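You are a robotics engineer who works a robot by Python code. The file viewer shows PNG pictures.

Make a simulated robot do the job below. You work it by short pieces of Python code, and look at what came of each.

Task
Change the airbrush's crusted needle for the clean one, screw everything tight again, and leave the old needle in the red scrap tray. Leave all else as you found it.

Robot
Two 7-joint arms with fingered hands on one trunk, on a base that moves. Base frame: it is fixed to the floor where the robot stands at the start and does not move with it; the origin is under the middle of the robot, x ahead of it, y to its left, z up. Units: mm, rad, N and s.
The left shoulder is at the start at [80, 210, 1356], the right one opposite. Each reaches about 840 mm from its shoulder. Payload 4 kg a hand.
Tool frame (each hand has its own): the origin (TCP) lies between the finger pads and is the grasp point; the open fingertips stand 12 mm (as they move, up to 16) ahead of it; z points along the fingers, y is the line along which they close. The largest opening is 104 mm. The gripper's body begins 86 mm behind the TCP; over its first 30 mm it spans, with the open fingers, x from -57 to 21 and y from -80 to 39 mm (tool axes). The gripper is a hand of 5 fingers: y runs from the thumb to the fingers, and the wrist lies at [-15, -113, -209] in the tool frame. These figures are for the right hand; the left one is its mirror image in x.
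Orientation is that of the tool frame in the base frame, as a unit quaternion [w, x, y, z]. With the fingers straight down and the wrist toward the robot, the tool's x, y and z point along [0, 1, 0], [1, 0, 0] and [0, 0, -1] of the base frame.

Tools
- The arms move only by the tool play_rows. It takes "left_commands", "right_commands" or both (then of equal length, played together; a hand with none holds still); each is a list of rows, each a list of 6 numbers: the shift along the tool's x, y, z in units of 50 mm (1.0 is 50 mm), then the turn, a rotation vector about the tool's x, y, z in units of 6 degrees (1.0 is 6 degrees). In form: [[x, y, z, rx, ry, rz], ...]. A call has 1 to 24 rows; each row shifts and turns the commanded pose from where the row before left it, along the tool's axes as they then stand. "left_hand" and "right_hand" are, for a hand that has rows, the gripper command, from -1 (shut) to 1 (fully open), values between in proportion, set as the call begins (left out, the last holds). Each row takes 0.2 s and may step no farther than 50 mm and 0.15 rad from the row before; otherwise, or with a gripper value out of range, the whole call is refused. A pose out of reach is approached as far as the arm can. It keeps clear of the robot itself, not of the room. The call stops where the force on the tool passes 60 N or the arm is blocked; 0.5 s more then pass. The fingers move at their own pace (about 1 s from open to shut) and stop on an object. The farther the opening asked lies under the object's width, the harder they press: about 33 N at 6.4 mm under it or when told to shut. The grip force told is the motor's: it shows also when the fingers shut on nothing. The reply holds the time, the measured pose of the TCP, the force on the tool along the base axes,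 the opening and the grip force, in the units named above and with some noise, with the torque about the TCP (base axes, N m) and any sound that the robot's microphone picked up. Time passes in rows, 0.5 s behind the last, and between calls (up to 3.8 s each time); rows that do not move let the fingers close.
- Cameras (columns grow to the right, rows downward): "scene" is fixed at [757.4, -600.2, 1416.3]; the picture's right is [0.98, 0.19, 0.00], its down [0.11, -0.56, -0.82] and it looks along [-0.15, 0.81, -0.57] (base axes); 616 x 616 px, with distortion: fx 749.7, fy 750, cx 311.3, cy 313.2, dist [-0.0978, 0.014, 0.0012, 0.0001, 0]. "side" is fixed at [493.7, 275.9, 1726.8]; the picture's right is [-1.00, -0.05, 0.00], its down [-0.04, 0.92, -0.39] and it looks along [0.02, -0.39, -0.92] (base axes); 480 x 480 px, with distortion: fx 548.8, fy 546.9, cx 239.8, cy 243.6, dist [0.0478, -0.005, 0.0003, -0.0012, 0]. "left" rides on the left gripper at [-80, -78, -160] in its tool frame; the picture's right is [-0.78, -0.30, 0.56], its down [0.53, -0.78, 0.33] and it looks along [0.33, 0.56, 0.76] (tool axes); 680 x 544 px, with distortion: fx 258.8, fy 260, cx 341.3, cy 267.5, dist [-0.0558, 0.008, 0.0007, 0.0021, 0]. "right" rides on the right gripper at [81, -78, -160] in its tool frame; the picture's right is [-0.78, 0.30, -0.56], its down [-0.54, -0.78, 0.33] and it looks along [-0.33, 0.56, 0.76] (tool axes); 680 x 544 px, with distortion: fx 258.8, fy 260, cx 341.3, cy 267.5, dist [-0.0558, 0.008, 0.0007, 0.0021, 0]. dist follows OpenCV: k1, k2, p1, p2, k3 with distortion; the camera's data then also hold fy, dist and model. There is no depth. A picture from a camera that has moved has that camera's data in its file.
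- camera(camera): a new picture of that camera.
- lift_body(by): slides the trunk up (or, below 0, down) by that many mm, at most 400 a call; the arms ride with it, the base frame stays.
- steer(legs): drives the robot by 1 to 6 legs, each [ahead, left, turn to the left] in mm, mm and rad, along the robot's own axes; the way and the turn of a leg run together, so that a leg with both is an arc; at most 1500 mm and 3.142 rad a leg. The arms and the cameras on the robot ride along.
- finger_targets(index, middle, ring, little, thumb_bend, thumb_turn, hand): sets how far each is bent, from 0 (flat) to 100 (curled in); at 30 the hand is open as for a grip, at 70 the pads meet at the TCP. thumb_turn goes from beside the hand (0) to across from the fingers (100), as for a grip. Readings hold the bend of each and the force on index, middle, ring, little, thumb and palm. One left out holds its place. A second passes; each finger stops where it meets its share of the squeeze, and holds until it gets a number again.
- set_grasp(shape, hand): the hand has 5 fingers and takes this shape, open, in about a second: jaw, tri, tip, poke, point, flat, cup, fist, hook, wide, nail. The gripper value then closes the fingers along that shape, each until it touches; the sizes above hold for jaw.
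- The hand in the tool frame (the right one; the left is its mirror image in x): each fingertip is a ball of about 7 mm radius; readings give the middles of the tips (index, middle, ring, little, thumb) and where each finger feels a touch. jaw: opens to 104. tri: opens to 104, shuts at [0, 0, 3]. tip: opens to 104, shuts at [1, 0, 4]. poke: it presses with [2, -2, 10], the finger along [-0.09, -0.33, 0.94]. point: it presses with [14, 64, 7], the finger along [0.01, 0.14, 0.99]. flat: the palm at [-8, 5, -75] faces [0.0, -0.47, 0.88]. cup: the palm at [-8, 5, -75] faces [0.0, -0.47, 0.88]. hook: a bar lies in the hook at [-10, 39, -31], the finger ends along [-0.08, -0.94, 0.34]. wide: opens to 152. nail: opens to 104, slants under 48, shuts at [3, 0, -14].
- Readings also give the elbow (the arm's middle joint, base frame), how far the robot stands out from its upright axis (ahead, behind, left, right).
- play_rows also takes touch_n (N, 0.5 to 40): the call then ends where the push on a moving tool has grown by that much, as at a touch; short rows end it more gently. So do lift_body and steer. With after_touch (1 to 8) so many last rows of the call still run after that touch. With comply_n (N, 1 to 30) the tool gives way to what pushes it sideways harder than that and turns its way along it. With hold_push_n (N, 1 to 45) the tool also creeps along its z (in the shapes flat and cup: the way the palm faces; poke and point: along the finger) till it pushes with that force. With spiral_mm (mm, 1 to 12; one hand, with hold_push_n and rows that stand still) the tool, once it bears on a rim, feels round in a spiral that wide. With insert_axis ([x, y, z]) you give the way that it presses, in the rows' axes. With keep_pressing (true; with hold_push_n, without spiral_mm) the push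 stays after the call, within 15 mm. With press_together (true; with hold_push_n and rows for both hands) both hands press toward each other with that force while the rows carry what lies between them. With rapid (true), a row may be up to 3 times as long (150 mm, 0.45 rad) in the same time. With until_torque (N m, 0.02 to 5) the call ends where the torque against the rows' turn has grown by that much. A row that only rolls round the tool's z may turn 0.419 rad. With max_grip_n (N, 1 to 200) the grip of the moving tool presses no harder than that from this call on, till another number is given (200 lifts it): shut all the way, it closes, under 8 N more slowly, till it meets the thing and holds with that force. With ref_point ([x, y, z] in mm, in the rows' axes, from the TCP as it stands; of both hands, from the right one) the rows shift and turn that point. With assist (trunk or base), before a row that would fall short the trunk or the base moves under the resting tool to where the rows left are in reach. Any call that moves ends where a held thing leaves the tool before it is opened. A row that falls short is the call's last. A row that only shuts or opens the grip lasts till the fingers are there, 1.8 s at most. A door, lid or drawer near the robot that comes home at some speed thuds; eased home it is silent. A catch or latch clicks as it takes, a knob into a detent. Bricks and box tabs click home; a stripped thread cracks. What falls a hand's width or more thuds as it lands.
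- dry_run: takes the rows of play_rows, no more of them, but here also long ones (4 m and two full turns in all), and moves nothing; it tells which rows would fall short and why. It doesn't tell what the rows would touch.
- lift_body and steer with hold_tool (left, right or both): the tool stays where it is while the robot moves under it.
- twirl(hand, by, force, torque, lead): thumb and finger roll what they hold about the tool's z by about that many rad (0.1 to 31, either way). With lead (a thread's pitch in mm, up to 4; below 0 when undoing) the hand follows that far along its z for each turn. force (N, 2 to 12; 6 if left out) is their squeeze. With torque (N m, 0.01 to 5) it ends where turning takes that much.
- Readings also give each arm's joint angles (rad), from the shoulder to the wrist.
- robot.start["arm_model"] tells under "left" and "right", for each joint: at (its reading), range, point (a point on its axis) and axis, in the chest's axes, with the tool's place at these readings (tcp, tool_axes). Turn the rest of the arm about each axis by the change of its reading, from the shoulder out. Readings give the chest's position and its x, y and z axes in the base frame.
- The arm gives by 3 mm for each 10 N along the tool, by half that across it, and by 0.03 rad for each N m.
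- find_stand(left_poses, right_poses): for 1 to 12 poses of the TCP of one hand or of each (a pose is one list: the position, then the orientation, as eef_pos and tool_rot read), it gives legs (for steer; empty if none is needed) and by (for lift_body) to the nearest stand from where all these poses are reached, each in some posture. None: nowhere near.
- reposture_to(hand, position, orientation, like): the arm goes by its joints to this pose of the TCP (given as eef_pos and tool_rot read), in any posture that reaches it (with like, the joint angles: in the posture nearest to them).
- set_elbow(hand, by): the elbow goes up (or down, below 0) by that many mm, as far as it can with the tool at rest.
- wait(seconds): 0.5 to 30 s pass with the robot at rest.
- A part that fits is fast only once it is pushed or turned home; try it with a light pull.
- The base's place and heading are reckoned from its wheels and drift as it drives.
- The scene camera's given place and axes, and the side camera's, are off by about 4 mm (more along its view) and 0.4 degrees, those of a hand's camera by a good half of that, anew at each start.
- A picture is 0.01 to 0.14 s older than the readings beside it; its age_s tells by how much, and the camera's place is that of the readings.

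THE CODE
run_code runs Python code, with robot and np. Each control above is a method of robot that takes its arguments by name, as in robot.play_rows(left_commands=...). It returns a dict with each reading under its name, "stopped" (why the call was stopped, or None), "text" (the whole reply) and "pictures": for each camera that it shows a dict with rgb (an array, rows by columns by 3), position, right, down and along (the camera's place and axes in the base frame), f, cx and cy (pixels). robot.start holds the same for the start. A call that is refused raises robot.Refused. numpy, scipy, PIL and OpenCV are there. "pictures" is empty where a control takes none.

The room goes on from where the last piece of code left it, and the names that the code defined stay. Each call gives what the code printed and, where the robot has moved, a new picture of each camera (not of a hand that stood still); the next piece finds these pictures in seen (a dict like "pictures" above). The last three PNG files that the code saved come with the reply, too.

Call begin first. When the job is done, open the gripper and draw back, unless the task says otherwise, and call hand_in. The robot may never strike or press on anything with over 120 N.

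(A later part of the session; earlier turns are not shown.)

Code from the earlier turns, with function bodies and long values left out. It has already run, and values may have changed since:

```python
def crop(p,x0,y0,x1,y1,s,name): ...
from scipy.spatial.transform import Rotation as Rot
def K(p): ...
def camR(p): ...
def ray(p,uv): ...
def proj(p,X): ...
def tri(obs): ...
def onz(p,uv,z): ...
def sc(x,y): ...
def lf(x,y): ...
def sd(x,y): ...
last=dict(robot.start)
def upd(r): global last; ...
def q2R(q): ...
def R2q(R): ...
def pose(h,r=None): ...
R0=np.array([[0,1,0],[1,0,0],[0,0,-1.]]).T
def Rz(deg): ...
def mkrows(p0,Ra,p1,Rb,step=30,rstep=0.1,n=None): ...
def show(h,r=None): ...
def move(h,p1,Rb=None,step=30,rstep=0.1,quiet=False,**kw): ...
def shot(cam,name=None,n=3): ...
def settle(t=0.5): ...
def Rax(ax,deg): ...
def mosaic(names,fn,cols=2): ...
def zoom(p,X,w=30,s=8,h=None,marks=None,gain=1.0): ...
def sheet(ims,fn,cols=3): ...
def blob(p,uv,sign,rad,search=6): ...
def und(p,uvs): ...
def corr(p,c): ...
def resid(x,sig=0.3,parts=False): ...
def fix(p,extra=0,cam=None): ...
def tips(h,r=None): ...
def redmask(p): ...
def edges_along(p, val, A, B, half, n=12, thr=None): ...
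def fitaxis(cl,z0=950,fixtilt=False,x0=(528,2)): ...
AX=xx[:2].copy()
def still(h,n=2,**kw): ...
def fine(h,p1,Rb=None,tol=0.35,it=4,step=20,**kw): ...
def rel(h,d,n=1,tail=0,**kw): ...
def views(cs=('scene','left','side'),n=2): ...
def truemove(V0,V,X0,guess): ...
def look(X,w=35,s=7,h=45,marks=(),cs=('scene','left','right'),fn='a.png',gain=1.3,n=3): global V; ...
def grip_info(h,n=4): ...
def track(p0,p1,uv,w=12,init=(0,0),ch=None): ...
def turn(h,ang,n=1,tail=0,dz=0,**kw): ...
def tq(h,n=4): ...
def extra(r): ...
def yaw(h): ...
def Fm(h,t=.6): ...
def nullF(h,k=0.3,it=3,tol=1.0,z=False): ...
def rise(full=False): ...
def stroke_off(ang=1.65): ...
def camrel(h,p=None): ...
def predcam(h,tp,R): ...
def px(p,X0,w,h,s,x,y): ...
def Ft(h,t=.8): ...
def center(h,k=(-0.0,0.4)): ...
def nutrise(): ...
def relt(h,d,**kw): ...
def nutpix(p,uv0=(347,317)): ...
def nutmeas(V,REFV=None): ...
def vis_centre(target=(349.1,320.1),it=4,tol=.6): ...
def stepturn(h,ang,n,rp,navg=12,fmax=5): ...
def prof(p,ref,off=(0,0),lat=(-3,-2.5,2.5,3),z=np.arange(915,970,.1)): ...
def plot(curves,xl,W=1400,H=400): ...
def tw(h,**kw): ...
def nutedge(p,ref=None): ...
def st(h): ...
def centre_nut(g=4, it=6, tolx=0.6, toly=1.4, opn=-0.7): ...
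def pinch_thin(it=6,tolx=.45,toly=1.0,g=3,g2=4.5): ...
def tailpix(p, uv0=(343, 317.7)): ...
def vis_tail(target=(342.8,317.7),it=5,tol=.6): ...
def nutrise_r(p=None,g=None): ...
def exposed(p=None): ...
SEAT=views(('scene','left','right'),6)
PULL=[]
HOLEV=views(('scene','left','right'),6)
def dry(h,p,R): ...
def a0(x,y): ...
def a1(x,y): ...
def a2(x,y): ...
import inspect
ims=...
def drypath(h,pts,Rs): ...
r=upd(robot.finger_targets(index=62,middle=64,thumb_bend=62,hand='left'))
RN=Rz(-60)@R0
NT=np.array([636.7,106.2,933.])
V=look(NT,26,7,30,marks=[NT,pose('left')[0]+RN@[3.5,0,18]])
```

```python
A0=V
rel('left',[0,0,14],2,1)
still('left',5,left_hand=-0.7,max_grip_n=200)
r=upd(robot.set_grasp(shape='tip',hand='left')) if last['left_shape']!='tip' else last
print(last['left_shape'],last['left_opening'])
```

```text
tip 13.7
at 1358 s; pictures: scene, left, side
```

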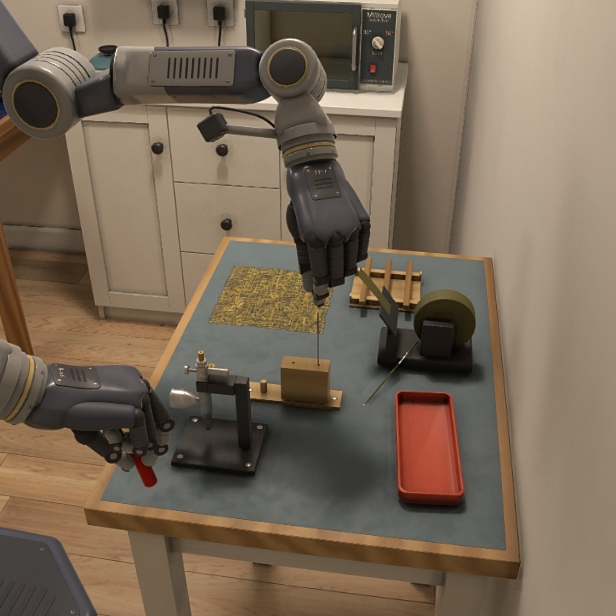

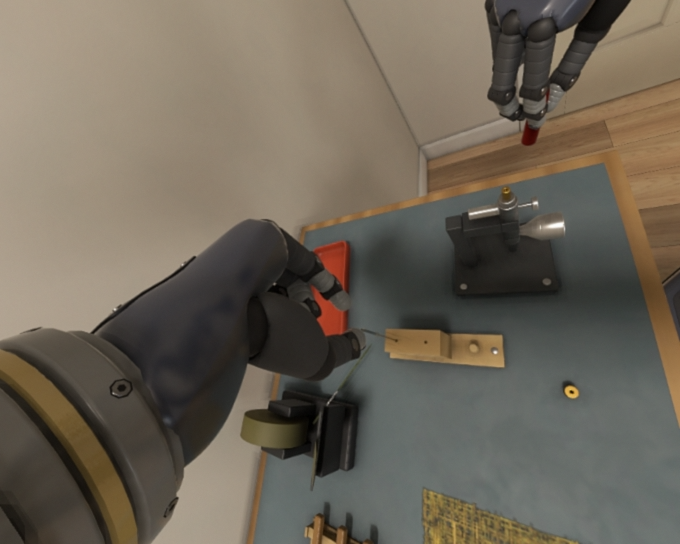

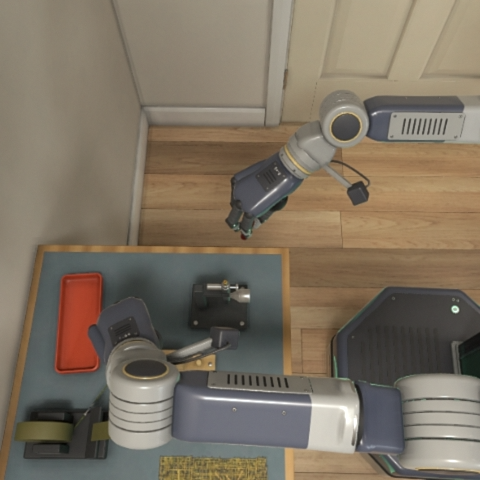

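```python
def ft(n=4,h='left'):
    a=[];b=[]
    for i in range(n):
        r=still(h,1);a.append(r[h+'_fingertips']);b.append(r[h+'_finger forces'])
    a=np.mean(a,0);b=np.mean(b,0)
    print('t',r['time'],'tips',a[[0,1,4]].round(1).tolist(),'bend',r[h+'_bend'],'ff',b[[0,1,4]].round(1),'touch',r.get(h+'_touch') and [r[h+'_touch'][i] for i in(0,1,4)]);return a
still('left',6,left_hand=-0.93,max_grip_n=200);ft()
r=upd(robot.finger_targets(thumb_bend=62,hand='left'));ft()
r=upd(robot.finger_targets(middle=70,hand='left'));ft()
ims=[]
for tb in (68,70,72,74,63):
    r=upd(robot.finger_targets(thumb_bend=tb,hand='left'));ft()
    v=fix(shot('left',n=2));T=tips('left');c=(T[0]+T[4])/2
    ims+=[zoom(v,(340,317),28,5,28,marks=[T[0],T[1],T[4]],gain=1.5)]
sheet(ims,'a.png',5)
```

```text
t 1361.6 tips [[-1.0, 9.0, 3.6], [8.8, -3.8, -46.7], [0.4, -9.1, 3.5]] bend [68.0, 93.0, 95.0, 96.0, 69.0, 100.0] ff [0. 0. 0.] touch None
t 1363.7 tips [[-1.0, 9.0, 3.6], [8.8, -3.8, -46.7], [1.0, -17.8, 3.0]] bend [68.0, 93.0, 95.0, 96.0, 62.0, 100.0] ff [0. 0. 0.] touch None
t 1367.0 tips [[-1.0, 9.0, 3.6], [10.8, 3.0, -1.2], [1.0, -17.8, 3.0]] bend [67.0, 70.0, 95.0, 96.0, 62.0, 100.0] ff [0. 0. 0.] touch None
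t 1369.1 tips [[-1.0, 9.0, 3.6], [11.1, 6.5, 4.1], [-0.1, -11.2, 3.6]] bend [67.0, 70.0, 95.0, 96.0, 68.0, 100.0] ff [0. 0. 0.] touch None
t 1371.2 tips [[-1.0, 9.0, 3.6], [11.1, 6.5, 4.1], [-0.4, -8.1, 2.5]] bend [67.0, 70.0, 95.0, 96.0, 70.0, 100.0] ff [0.  0.1 0. ] touch None
t 1373.3 tips [[-1.0, 9.0, 3.6], [11.1, 6.5, 4.1], [-1.0, -4.7, 1.9]] bend [67.0, 70.0, 95.0, 96.0, 71.0, 100.0] ff [0. 0. 0.] touch None
t 1375.4 tips [[-0.3, 10.0, 3.9], [11.1, 6.5, 4.1], [-0.8, -1.6, 1.6]] bend [67.0, 70.0, 95.0, 96.0, 72.0, 100.0] ff [0. 0. 0.] touch None
t 1377.5 tips [[-1.1, 9.3, 3.4], [11.1, 6.5, 4.1], [1.1, -18.0, 2.5]] bend [67.0, 70.0, 95.0, 96.0, 63.0, 100.0] ff [0. 0. 0.] touch None
at 1378 s; pictures: scene, side, a.png
```

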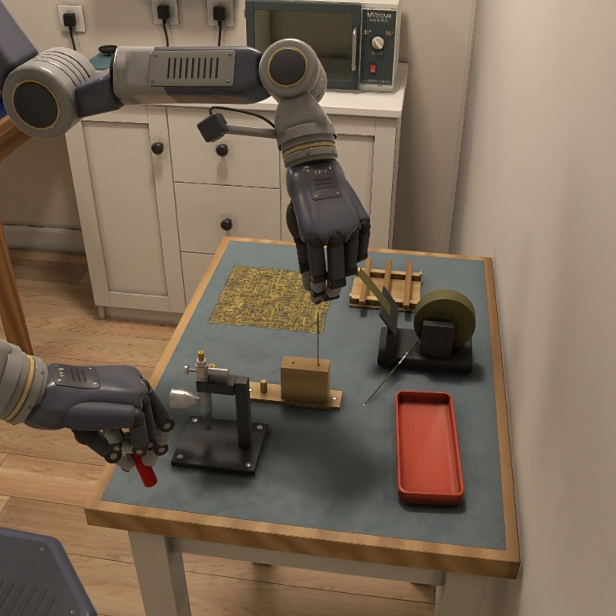

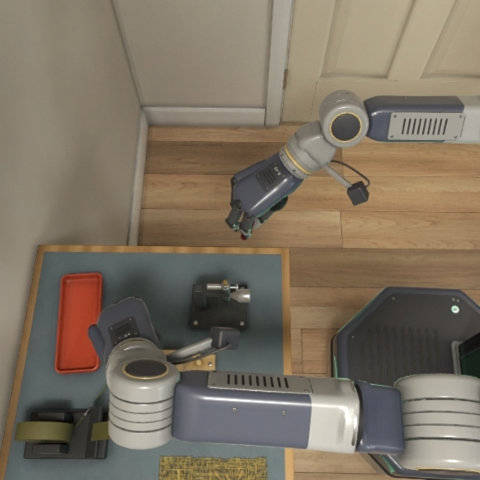

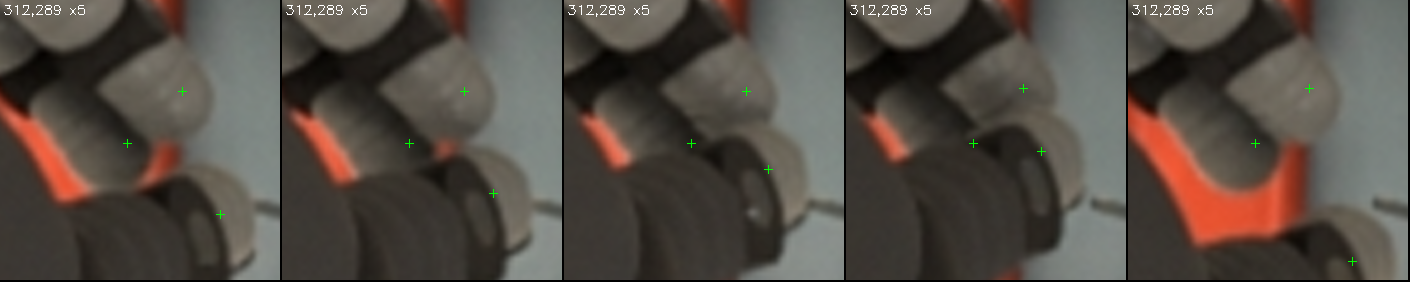

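```python
r=upd(robot.finger_targets(middle=71,thumb_bend=62,hand='left'));ft(2)
def toolcam(v):
    # the left camera in its tool frame
    p,R=v['poseL'];q=dict(v);q['position']=R.T@(v['position']-p)
    for k in('right','down','along'): q[k]=R.T@v[k]
    return q
tc=toolcam(A0[1]);OFF=np.array([342.8,317.7])-proj(tc,[-.8,0,-5.5]);print('OFF',OFF,tc['position'])
def tp(X): return proj(tc,X)+OFF
def intool(uv,z): return onz(tc,np.array(uv)-OFF,z)
print('A0 top in tool',intool((353.2,326.9),950.8-933),A0[1]['poseL'][0])
Xt=intool((353.2,326.9),950.8-933);NTL=A0[1]['poseL'][0]+A0[1]['poseL'][1]@Xt;print(NTL)
move('left',np.r_[(NTL-RN@[2,-3,0])[:2],946],RN,step=6);settle(.5)
V=look(NT,26,7,30,marks=[])
z=pose('left')[0][2]-933
sheet([zoom(V[0],NT,26,7,30,gain=1.3),zoom(V[1],(345,320),26,7,30,marks=[tp([2,-3,z])],gain=1.5),zoom(V[2],NT,26,7,30,gain=1.3)],'a.png',3)
```

```text
t 1379.0 tips [[-1.1, 9.3, 3.4], [11.3, 6.0, 2.3], [0.4, -17.3, 2.3]] bend [68.0, 71.0, 95.0, 96.0, 63.0, 100.0] ff [0. 0. 0.] touch None
OFF [2.414 4.407] [ -80.145  -77.25  -155.553]
A0 top in tool [ 5.3  0.4 17.8] [632.8 103.3 950.6]
[637.563 105.548 932.786]
left t 1380.2 pos [636.7 100.8 945.2] rot [  0.25  -0.08 -60.2 ] F [-0.1, -0.2, 0.6] open 11.8 grip 0.1 stopped None
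at 1381 s; pictures: scene, left, side, a.png
```

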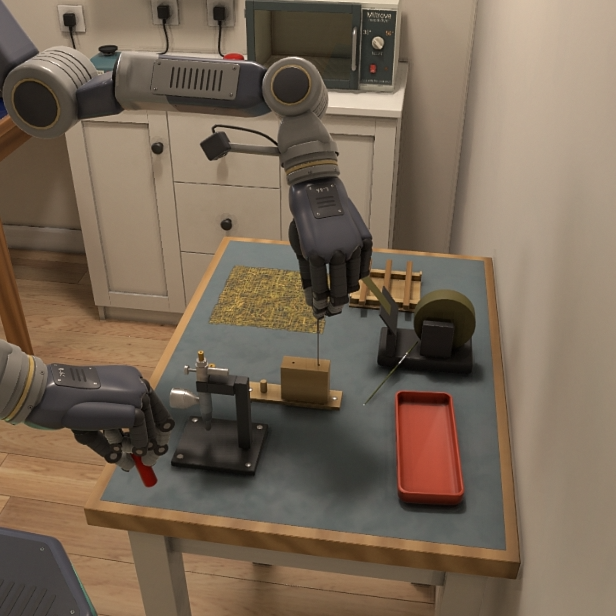

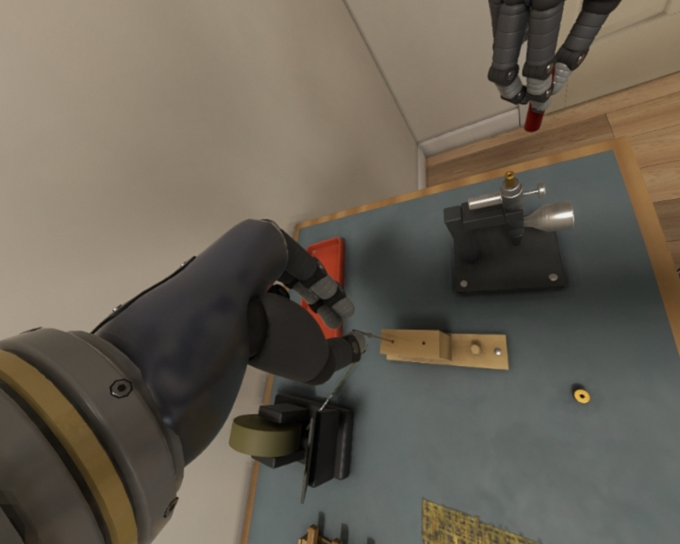

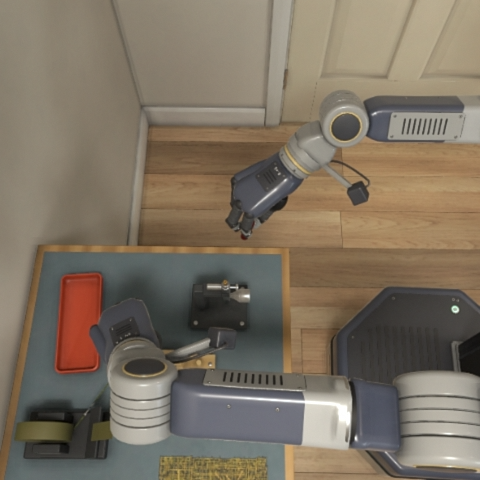

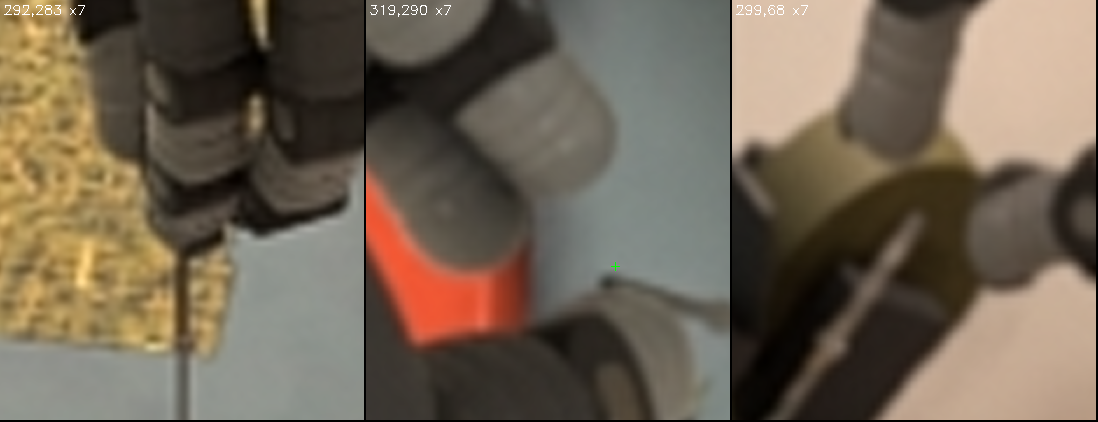

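```python
print(intool((353.1,329.7),12.3))
r=rel('left',RN@[0,-1,20],8,1,touch_n=2.5);show('left');ft(2)
V=views(('scene','left','right'),3)
z=pose('left')[0][2]-933
sheet([zoom(V[0],NT,26,7,30,gain=1.3),zoom(V[1],(345,320),26,7,30,marks=[tp([3.3,2.4,z]),tp([3.3,2.4,z+26])],gain=1.5),zoom(V[2],NT,26,7,30,gain=1.3)],'a.png',3)
```

```text
[ 3.5 -4.  12.3]
left t 1382.8 pos [635.7 102.4 925.6] rot [  0.08  -0.08 -59.98] F [0.3, 0.0, 0.2] open 11.8 grip 0.0 stopped None
t 1383.3 tips [[-1.1, 9.3, 3.4], [11.3, 6.0, 2.3], [0.4, -17.3, 2.3]] bend [68.0, 71.0, 95.0, 96.0, 63.0, 100.0] ff [0. 0. 0.] touch None
at 1383 s; pictures: scene, left, side, a.png
```

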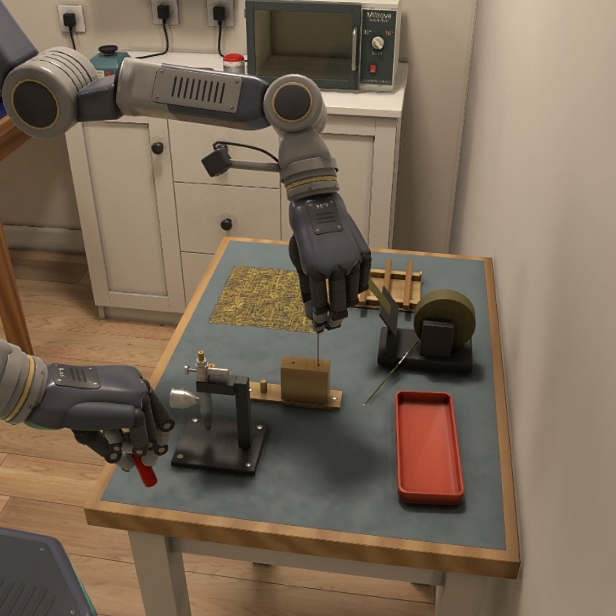

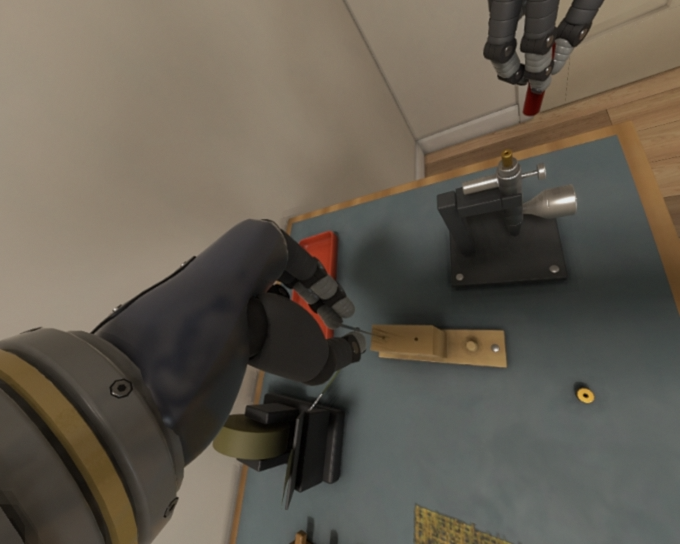

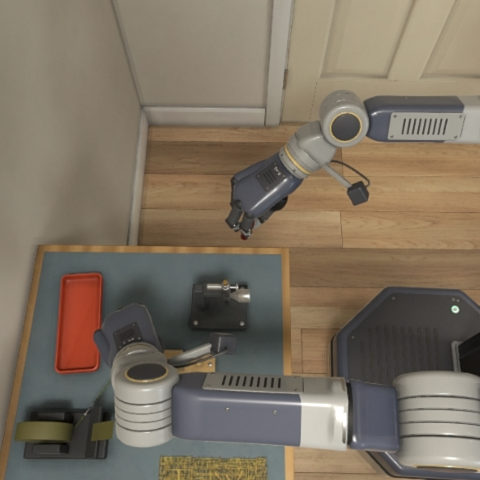

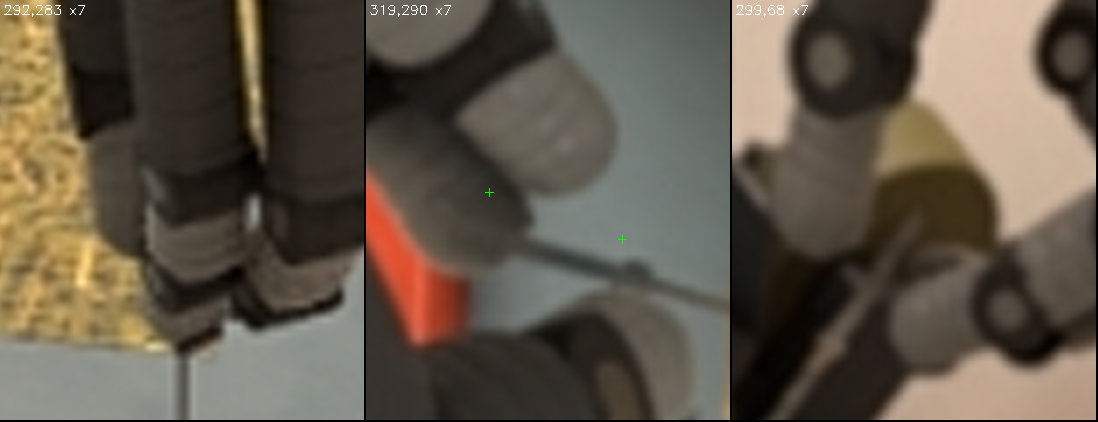

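```python
c=intool((356.8,328.5),18.6);print(c, intool((343.8,324.8),1.5))
relt('left',(c[0]-0.2-3.2,c[1]-1.6,0),n=3,tail=2);ft(2);print(Ft('left',1.5))
V=views(('scene','left','right'),3)
z=pose('left')[0][2]-933
sheet([zoom(V[0],NT,26,7,30,gain=1.3),zoom(V[1],(345,320),26,7,30,marks=[tp([3.3,2.4,z]),tp([3.3,2.4,z+26])],gain=1.5),zoom(V[2],NT,26,7,30,gain=1.3)],'a.png',3)
```

```text
[ 3.2 -2.  18.6] [ 4.  -1.8  1.5]
t 1385.0 tips [[-1.1, 9.3, 3.4], [11.3, 6.0, 2.3], [0.4, -17.3, 2.3]] bend [68.0, 71.0, 95.0, 96.0, 63.0, 100.0] ff [0. 0. 0.] touch None
[0.125 0.084 0.01 ]
at 1387 s; pictures: scene, side, a.png
```

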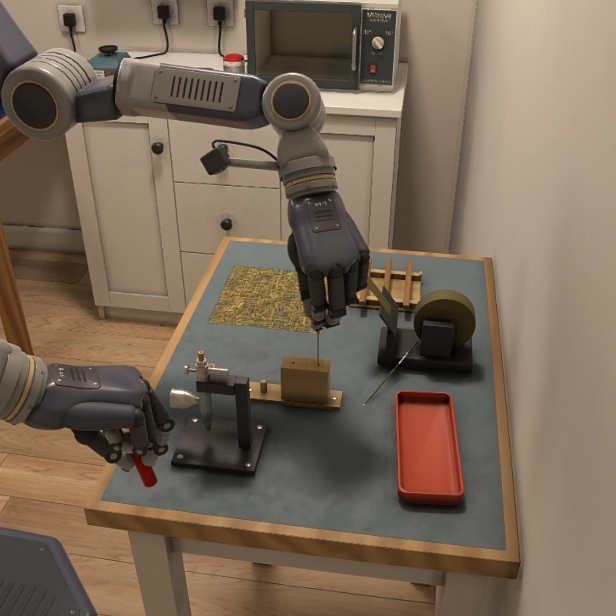

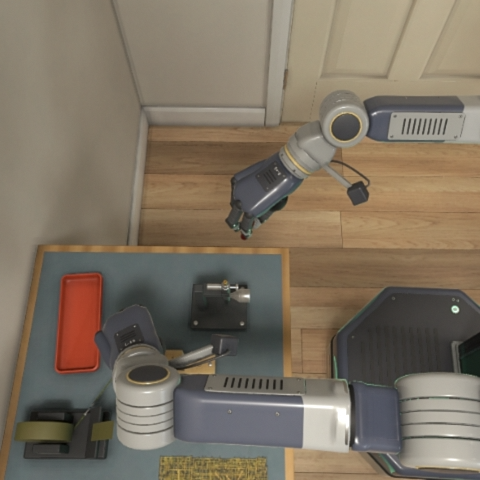

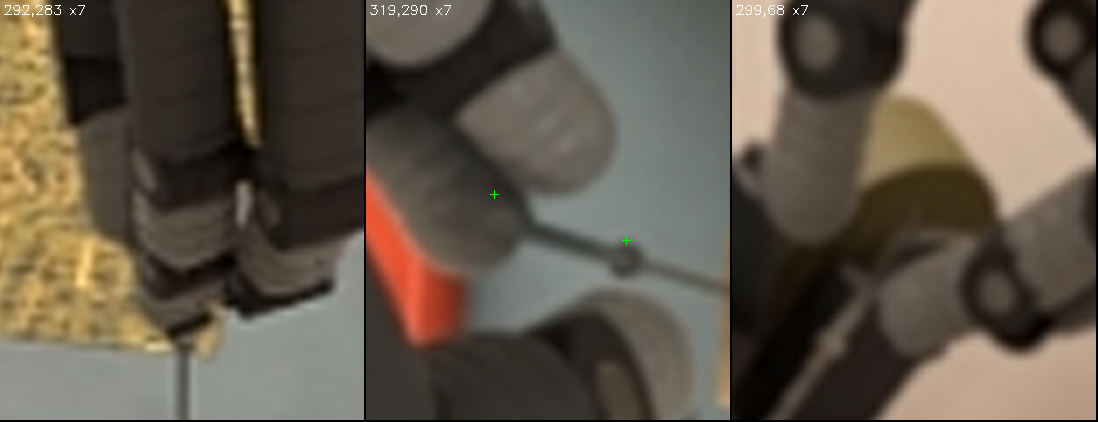

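```python
zz=np.mean([still('left',1)['left_eef_pos'] for i in range(4)],0);print(zz)
c=intool((355.4,326.6),zz[2]-907);print(c)
relt('left',(c[0]-0.2-3.2,c[1]-1.6,0),n=1,tail=2);ft(2);print(Ft('left',1.5))
v0=fix(shot('left',n=3))
r=upd(robot.finger_targets(thumb_bend=67,hand='left'));ft(2)
still('left',2,max_grip_n=3)
r=upd(robot.finger_targets(thumb_bend=75,hand='left'))
for i in range(4): settle(.8);ft(2)
print(Ft('left',1.5))
V=views(('scene','left','right'),3)
z=zz[2]-933
sheet([zoom(v0,(345,320),22,7,30,marks=[tp([3.3,2.4,z]),tp([3.3,2.4,z+26])],gain=1.5),zoom(V[1],(345,320),22,7,30,marks=[tp([3.3,2.4,z]),tp([3.3,2.4,z+26])],gain=1.5),zoom(V[2],NT,22,7,30,gain=1.5),zoom(V[0],NT-[0,0,20],16,7,30,gain=1.3)],'a.png',4)
```

```text
[635.2 103.5 926.8]
[ 4.4  0.5 19.8]
t 1389.1 tips [[-1.1, 9.3, 3.4], [11.3, 6.0, 2.3], [0.4, -17.3, 2.3]] bend [68.0, 71.0, 95.0, 96.0, 63.0, 100.0] ff [0. 0. 0.] touch None
[-0.152 -0.157  0.03 ]
t 1392.1 tips [[-1.1, 9.3, 3.4], [11.3, 6.0, 2.3], [0.2, -12.3, 2.5]] bend [68.0, 71.0, 95.0, 96.0, 67.0, 100.0] ff [0.  0.  0.1] touch None
t 1395.2 tips [[-1.1, 9.3, 3.4], [11.8, 5.1, 1.5], [-1.9, -0.3, 1.1]] bend [67.0, 71.0, 95.0, 96.0, 73.0, 100.0] ff [0.7 0.9 1.2] touch [[3.7, 5.3, 4.5], [5.3, 4.6, 2.4], [3.7, 2.3, 1.6]]
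t 1396.6 tips [[-1.1, 9.3, 3.4], [11.8, 5.1, 1.5], [-1.9, -0.3, 1.1]] bend [67.0, 71.0, 95.0, 96.0, 73.0, 100.0] ff [0.8 0.9 1.1] touch [[3.9, 5.5, 3.9], [4.5, 5.1, 2.5], [4.3, 3.0, 0.3]]
t 1398.0 tips [[-1.1, 9.3, 3.4], [11.8, 5.1, 1.5], [-1.9, -0.3, 1.1]] bend [67.0, 71.0, 95.0, 96.0, 73.0, 100.0] ff [0.6 1.  1. ] touch [[4.3, 4.2, 4.4], [4.6, 4.9, 2.6], [3.7, 2.8, 0.9]]
t 1399.4 tips [[-1.1, 9.3, 3.4], [11.8, 5.1, 1.5], [-1.9, -0.3, 1.1]] bend [67.0, 71.0, 95.0, 96.0, 73.0, 100.0] ff [0.7 0.8 1.2] touch [[3.6, 4.9, 4.0], [4.9, 5.0, 2.4], [3.2, 3.4, 1.3]]
[-0.129  0.145 -0.3  ]
at 1401 s; pictures: scene, left, side, a.png
```

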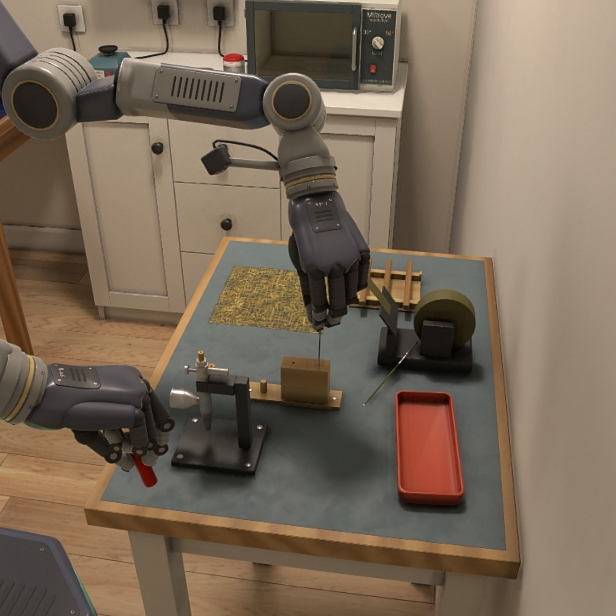

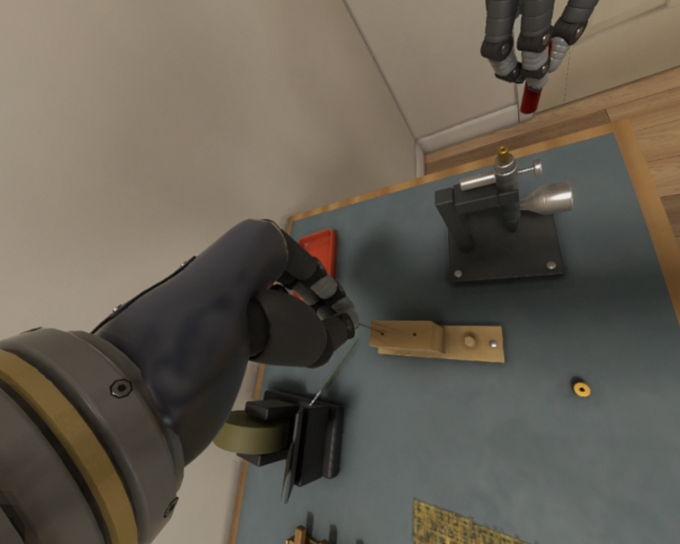

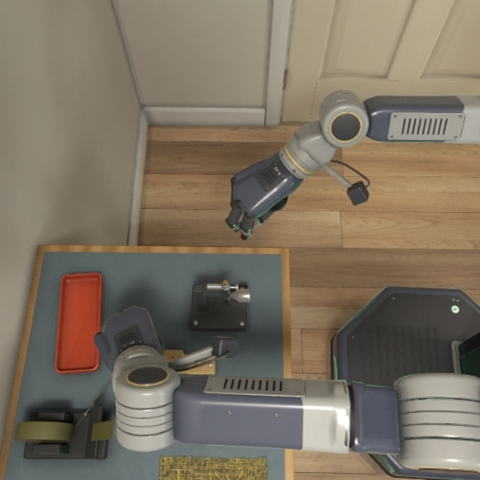

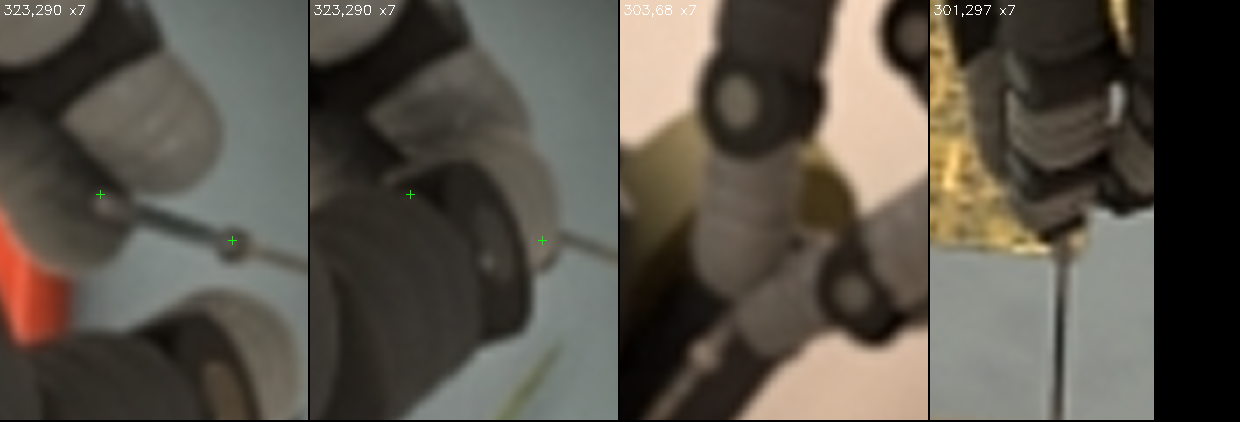

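```python
relt('left',(0.2,-1.9,0),n=1,tail=1);ft(2)
rel('left',[0,0,30],10,2);ft(2)
G0=views(('scene','left','right'),3);p0=pose('left')[0];print(p0)
def touchavg(n=6,h='left'):
    a=[];b=[]
    for i in range(n):
        r=still(h,1);t=r.get(h+'_touch')
        a.append([t[i] if t and t[i] else [np.nan]*3 for i in(0,1,4)]);b.append(r[h+'_finger forces'])
    print('t',r['time'],'touch',np.nanmean(a,0).round(1).tolist(),'ff',np.mean(b,0)[[0,1,4]].round(2),'bend',r[h+'_bend'],r['stopped'])
touchavg()
for i in range(4):
    settle(6);touchavg()
G1=views(('scene','left','right'),3)
X=[638,106,925]
sheet([zoom(v,X,24,6,45,gain=1.4) for v in (G0[0],G1[0],G0[2],G1[2])],'a.png',4)
```

```text
t 1402.0 tips [[-1.1, 9.3, 3.4], [11.8, 5.1, 1.5], [-1.9, -0.3, 1.1]] bend [67.0, 71.0, 95.0, 96.0, 73.0, 100.0] ff [0.7 0.8 1.2] touch [[4.3, 5.1, 4.3], [5.7, 4.8, 2.1], [4.8, 2.7, 0.9]]
t 1405.2 tips [[-1.1, 9.3, 3.4], [11.8, 5.1, 1.5], [-1.9, -0.3, 1.1]] bend [67.0, 71.0, 95.0, 96.0, 73.0, 100.0] ff [0.6 0.9 1.2] touch [[3.9, 4.4, 3.9], [4.8, 4.5, 1.7], [3.4, 3.1, 0.8]]
[632.3 107.7 955.7]
t 1407.0 touch [[3.9, 5.1, 3.7], [5.9, 5.0, 2.1], [4.0, 2.9, 0.8]] ff [0.68 0.9  1.12] bend [67.0, 71.0, 95.0, 96.0, 73.0, 100.0] None
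t 1414.8 touch [[3.7, 5.3, 4.1], [6.0, 5.1, 2.3], [4.1, 3.1, 1.0]] ff [0.67 0.87 1.08] bend [67.0, 71.0, 95.0, 96.0, 73.0, 100.0] None
t 1422.6 touch [[4.1, 5.2, 3.8], [6.1, 5.0, 2.1], [4.0, 2.9, 0.8]] ff [0.72 0.93 1.08] bend [67.0, 71.0, 95.0, 96.0, 73.0, 100.0] None
t 1430.4 touch [[3.9, 4.9, 3.8], [6.4, 4.8, 2.2], [4.3, 3.1, 1.1]] ff [0.65 0.9  1.1 ] bend [67.0, 71.0, 95.0, 96.0, 73.0, 100.0] None
t 1438.2 touch [[4.0, 5.4, 4.1], [5.9, 4.9, 1.8], [4.1, 3.0, 0.9]] ff [0.67 0.88 1.1 ] bend [67.0, 71.0, 95.0, 96.0, 73.0, 100.0] None
at 1438 s; pictures: scene, left, side, a.png
```

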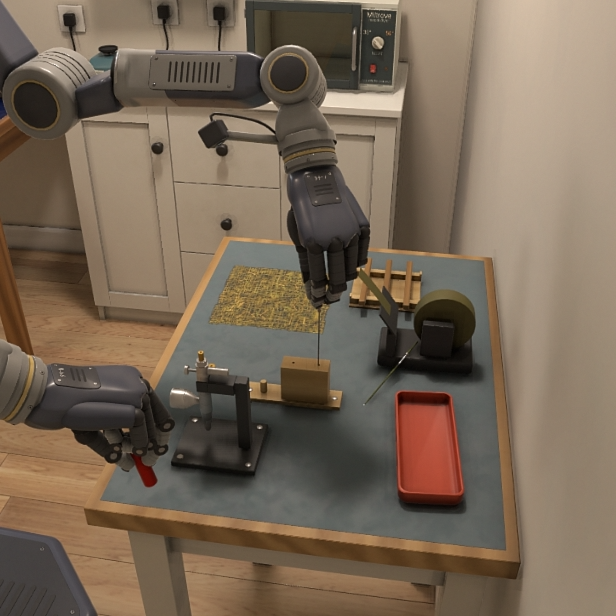

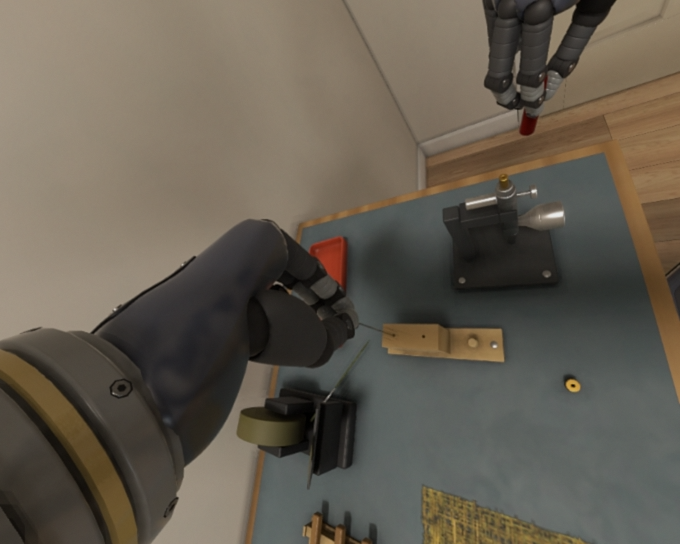

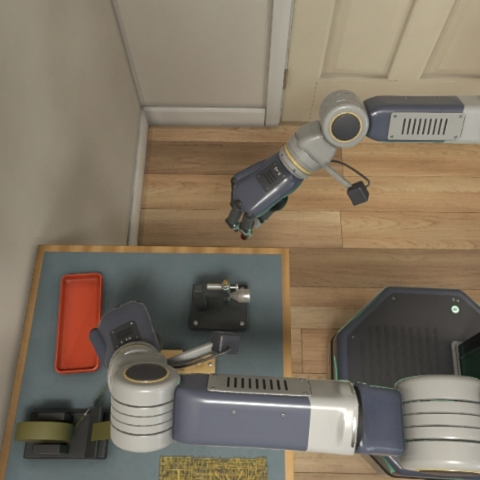

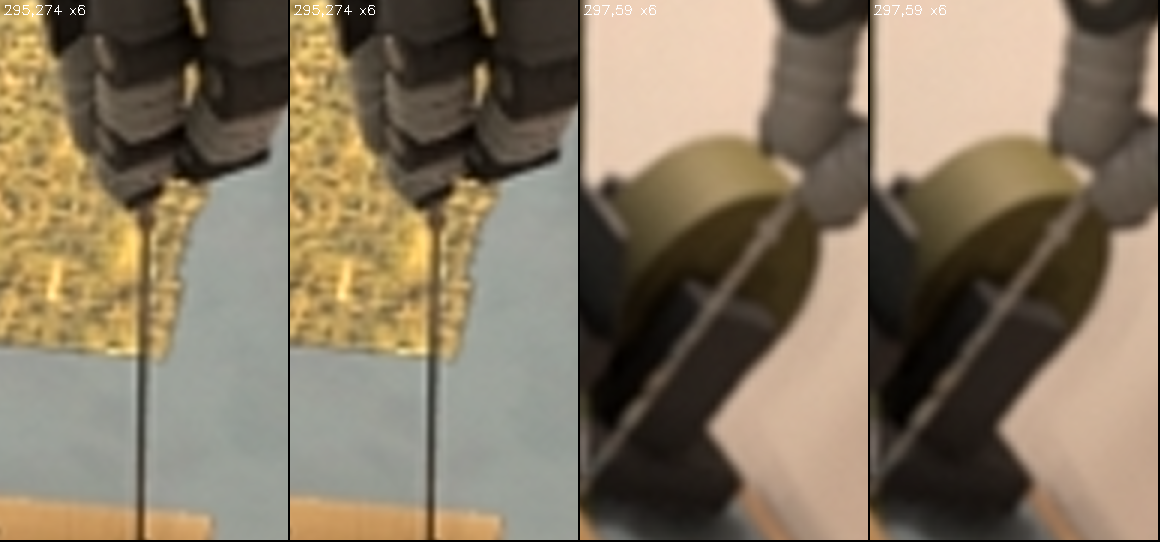

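```python
print(track(G0[2],G1[2],(328,97),4))
rel('left',[0,0,30],12,2);touchavg()
G2=views(('scene','left','right'),3);print(pose('left')[0])
settle(4);touchavg()
G3=views(('scene','left','right'),3)
X=[638,106,915]
sheet([zoom(G2[0],X,30,5,65,gain=1.3),zoom(G3[0],X,30,5,65,gain=1.3),zoom(G3[1],X,40,5,65,gain=1.4),zoom(G3[2],X,55,5,65,gain=1.4)],'a.png',4)
```

```text
[-0.007  0.09 ]
t 1442.9 touch [[3.9, 5.1, 3.2], [4.5, 4.8, 2.0], [4.0, 4.0, 1.8]] ff [0.62 0.97 1.  ] bend [67.0, 71.0, 95.0, 96.0, 73.0, 100.0] None
[633.3 108.  985. ]
t 1448.7 touch [[3.8, 5.1, 3.1], [5.1, 4.8, 2.2], [4.0, 4.1, 2.0]] ff [0.6  0.93 0.98] bend [67.0, 71.0, 95.0, 96.0, 73.0, 100.0] None
at 1449 s; pictures: scene, left, side
```

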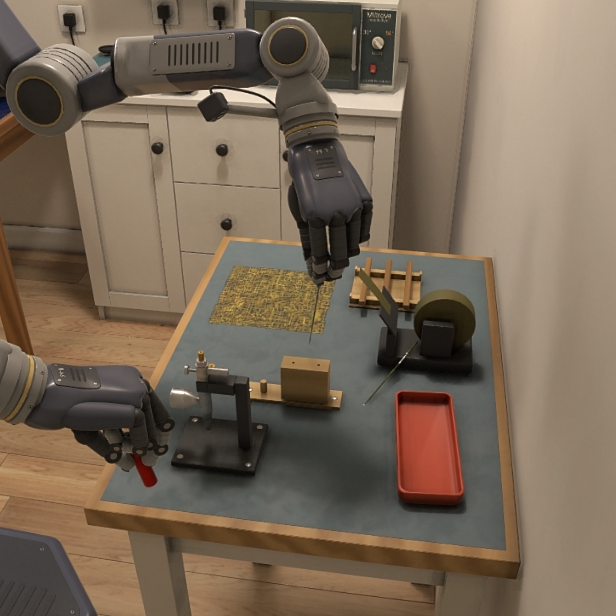

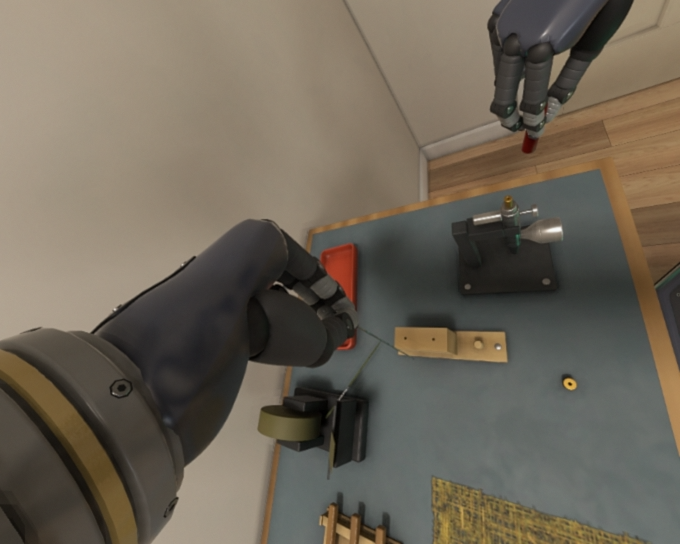

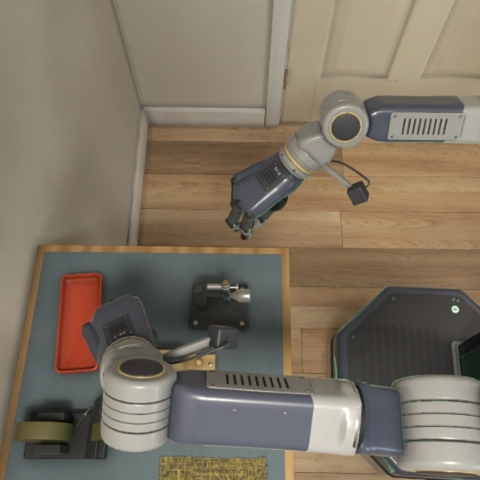

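View a.png

```text
The path a.png is not an absolute path, it should start with `/`. Maybe you meant /a.png?
```

```python
import os;print(os.getcwd())
X=[632,115,920]
sheet([zoom(G2[0],X,22,5,50,gain=1.3),zoom(G3[0],X,22,5,50,gain=1.3)],'a.png',2)
sheet([zoom(G3[1],X,45,6,45,gain=1.4),zoom(G3[2],X,45,6,45,gain=1.4)],'b.png',2)
```

```text
/workdir/runs/start0
at 1449 s; pictures: a.png, b.png
```

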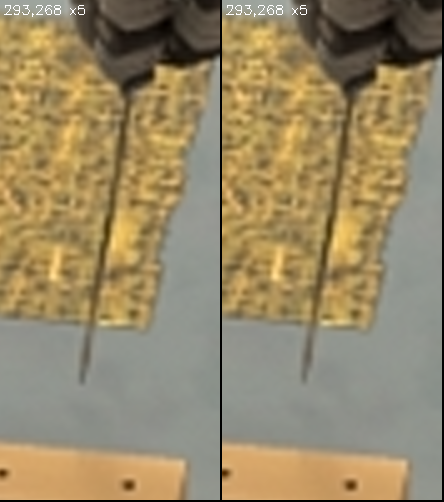

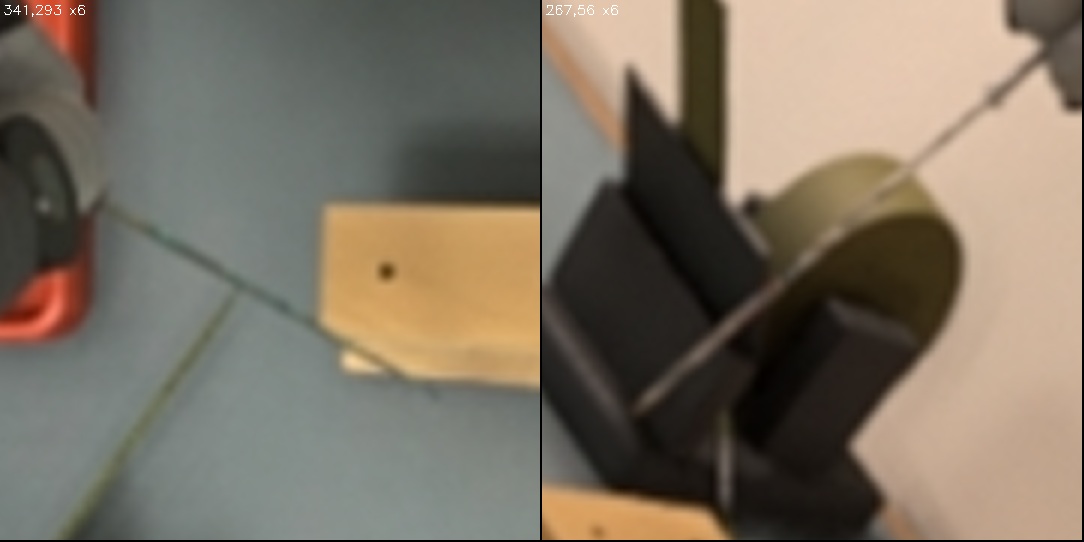

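```python
P,e=tri([(G3[0],(308.7,344.7)),(G3[1],(413.5,358)),(G3[2],(281.5,124.7))]);print(P,e)
P2,e=tri([(G3[0],(308.7,344.7)),(G3[2],(281.5,124.7))]);print(P2,e)
Cc,e=tri([(G3[0],(317.9,286.9)),(G3[2],(342.2,71.8))]);print(Cc,e)
p,R=G3[1]['poseL']
print('point tool',R.T@(P-p),R.T@(P2-p),'collar tool',R.T@(Cc-p))
g=np.array([4.2,4.6,2.4]);d=R.T@(P-p)-g;print(d,np.linalg.norm(d),np.degrees(np.arctan2(d[:2],d[2])))
print(intool((413.5,358),d[2]+2.4))
```

```text
[623.  127.5 870.4] [0.7, 0.8, 0.8]
[622.7 126.1 871.1] [0.1, 0.1]
[636.5 107.9 967.1] [0.4, 0.4]
point tool [  0.615 -22.097 114.59 ] [ -0.343 -21.034 113.889] collar tool [ 2.686  1.678 17.906]
[ -3.585 -26.697 112.19 ] 115.37827740661777 [ -1.83  -13.385]
[ -0.5 -19.7 114.6]
at 1449 s; pictures: none, as the robot has not moved
```

```python
def Rplumb(dt,R):
    dt=np.array(dt,float)/np.linalg.norm(dt);a=R@dt;b=np.array([0,0,-1.]);ax=np.cross(a,b)
    return Rot.from_rotvec(ax/np.linalg.norm(ax)*np.arcsin(np.linalg.norm(ax))).as_matrix()@R
DT=np.array([-4.3,-27.0,112]);DT/=np.linalg.norm(DT)
GT=np.array([4.2,4.6,2.4]);LN=115.2
RI=Rplumb(DT,RN)
def tcp_for(P,R): return np.array(P,float)-R@(GT+LN*DT)
w1=tcp_for([625,110,900],RI);w2=tcp_for([590,80,958],RI);w3=tcp_for([AX[0],AX[1],958],RI);w4=tcp_for([AX[0],AX[1],840],RI)
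print(w1,w2,w3,w4,robot.start['arm_model']['left']['range'])
drypath('left',[w1,w2,w3,w4],[RI]*4)
```

```text
[ 618.798  112.21  1016.298] [ 583.798   82.21  1074.298] [ 522.673    3.828 1074.298] [522.673   3.828 956.298] [[-1.8675, 1.8675], [-1.15192, 2.16421], [-2.56563, 2.56563], [0.03491, 2.56563], [-2.86234, 2.86234], [-2.00713, 2.00713], [-3.00197, 3.00197]]
every row is in reach
left fingertips at the last pose, as now bent (base frame): [[526.0, -4.0, 955.0], [535.0, 6.0, 957.0], [532.0, 33.0, 1010.0], [540.0, 41.0, 1016.0], [520.0, 5.0, 957.0]]
at 1449 s; pictures: scene, side
```

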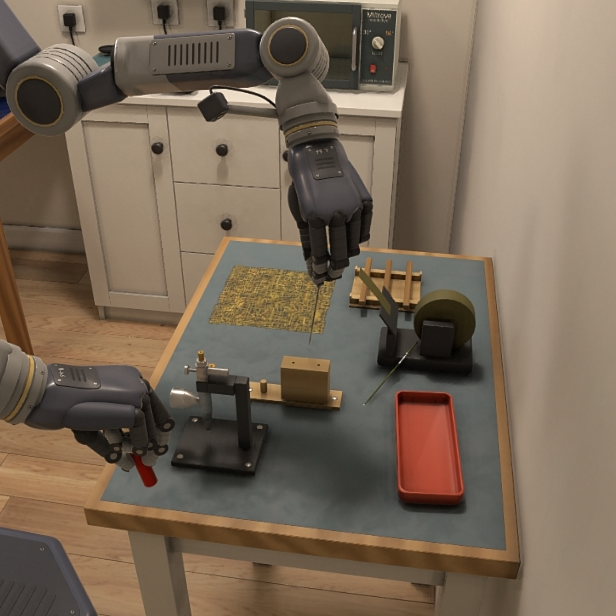

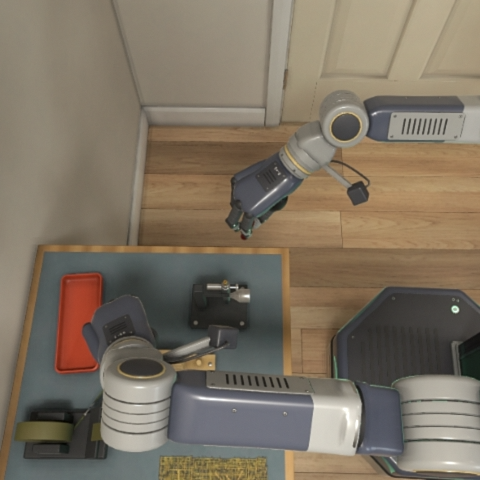

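```python
def held(h='left'):
    f=last[h+'_finger forces'];return f[0]>.25 and f[1]>.4 and f[4]>.5
for w in (w1,w2,w3):
    move('left',w,RI,step=6,rstep=.025);touchavg(4)
    if not held(): print('grip changed');break
settle(1)
S3=np.array([AX[0],AX[1],937.5])
V=views(('scene','left','right'),3)
sheet([zoom(v,S3+[0,0,12],22,8,30,gain=1.3) for v in V],'a.png',3)
sheet([zoom(V[0],S3+[0,0,65],20,4,80,gain=1.3),zoom(V[1],S3+[0,0,65],60,4,80,gain=1.3),zoom(V[2],S3+[0,0,55],70,4,80,gain=1.3)],'b.png',3)
```

```text
left t 1451.1 pos [ 619.4  112.4 1019.3] rot [ -4.85 -13.35 -59.7 ] F [0.1, -0.3, 0.6] open 0.0 grip 1.6 stopped None
t 1452.3 touch [[4.2, 4.8, 3.1], [5.1, 4.9, 2.0], [4.1, 3.7, 2.0]] ff [0.6 0.9 1. ] bend [67.0, 71.0, 95.0, 96.0, 73.0, 100.0] None
left t 1455.3 pos [ 584.3   81.8 1073.6] rot [ -5.27 -13.44 -60.06] F [0.4, 0.1, -0.1] open 0.0 grip 1.9 stopped None
t 1456.4 touch [[3.8, 5.3, 2.6], [5.2, 5.1, 1.8], [3.8, 3.8, 2.2]] ff [0.6  0.85 1.05] bend [67.0, 71.0, 95.0, 96.0, 73.0, 100.0] None
left t 1460.3 pos [ 522.5    4.1 1073. ] rot [ -5.36 -13.18 -59.59] F [-0.8, 0.0, -0.5] open 0.0 grip 1.8 stopped None
t 1461.5 touch [[4.0, 4.6, 3.1], [6.1, 4.9, 1.9], [4.2, 3.9, 2.2]] ff [0.55 1.02 0.85] bend [67.0, 71.0, 95.0, 96.0, 73.0, 100.0] None
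at 1463 s; pictures: scene, left, side, a.png, b.png
```

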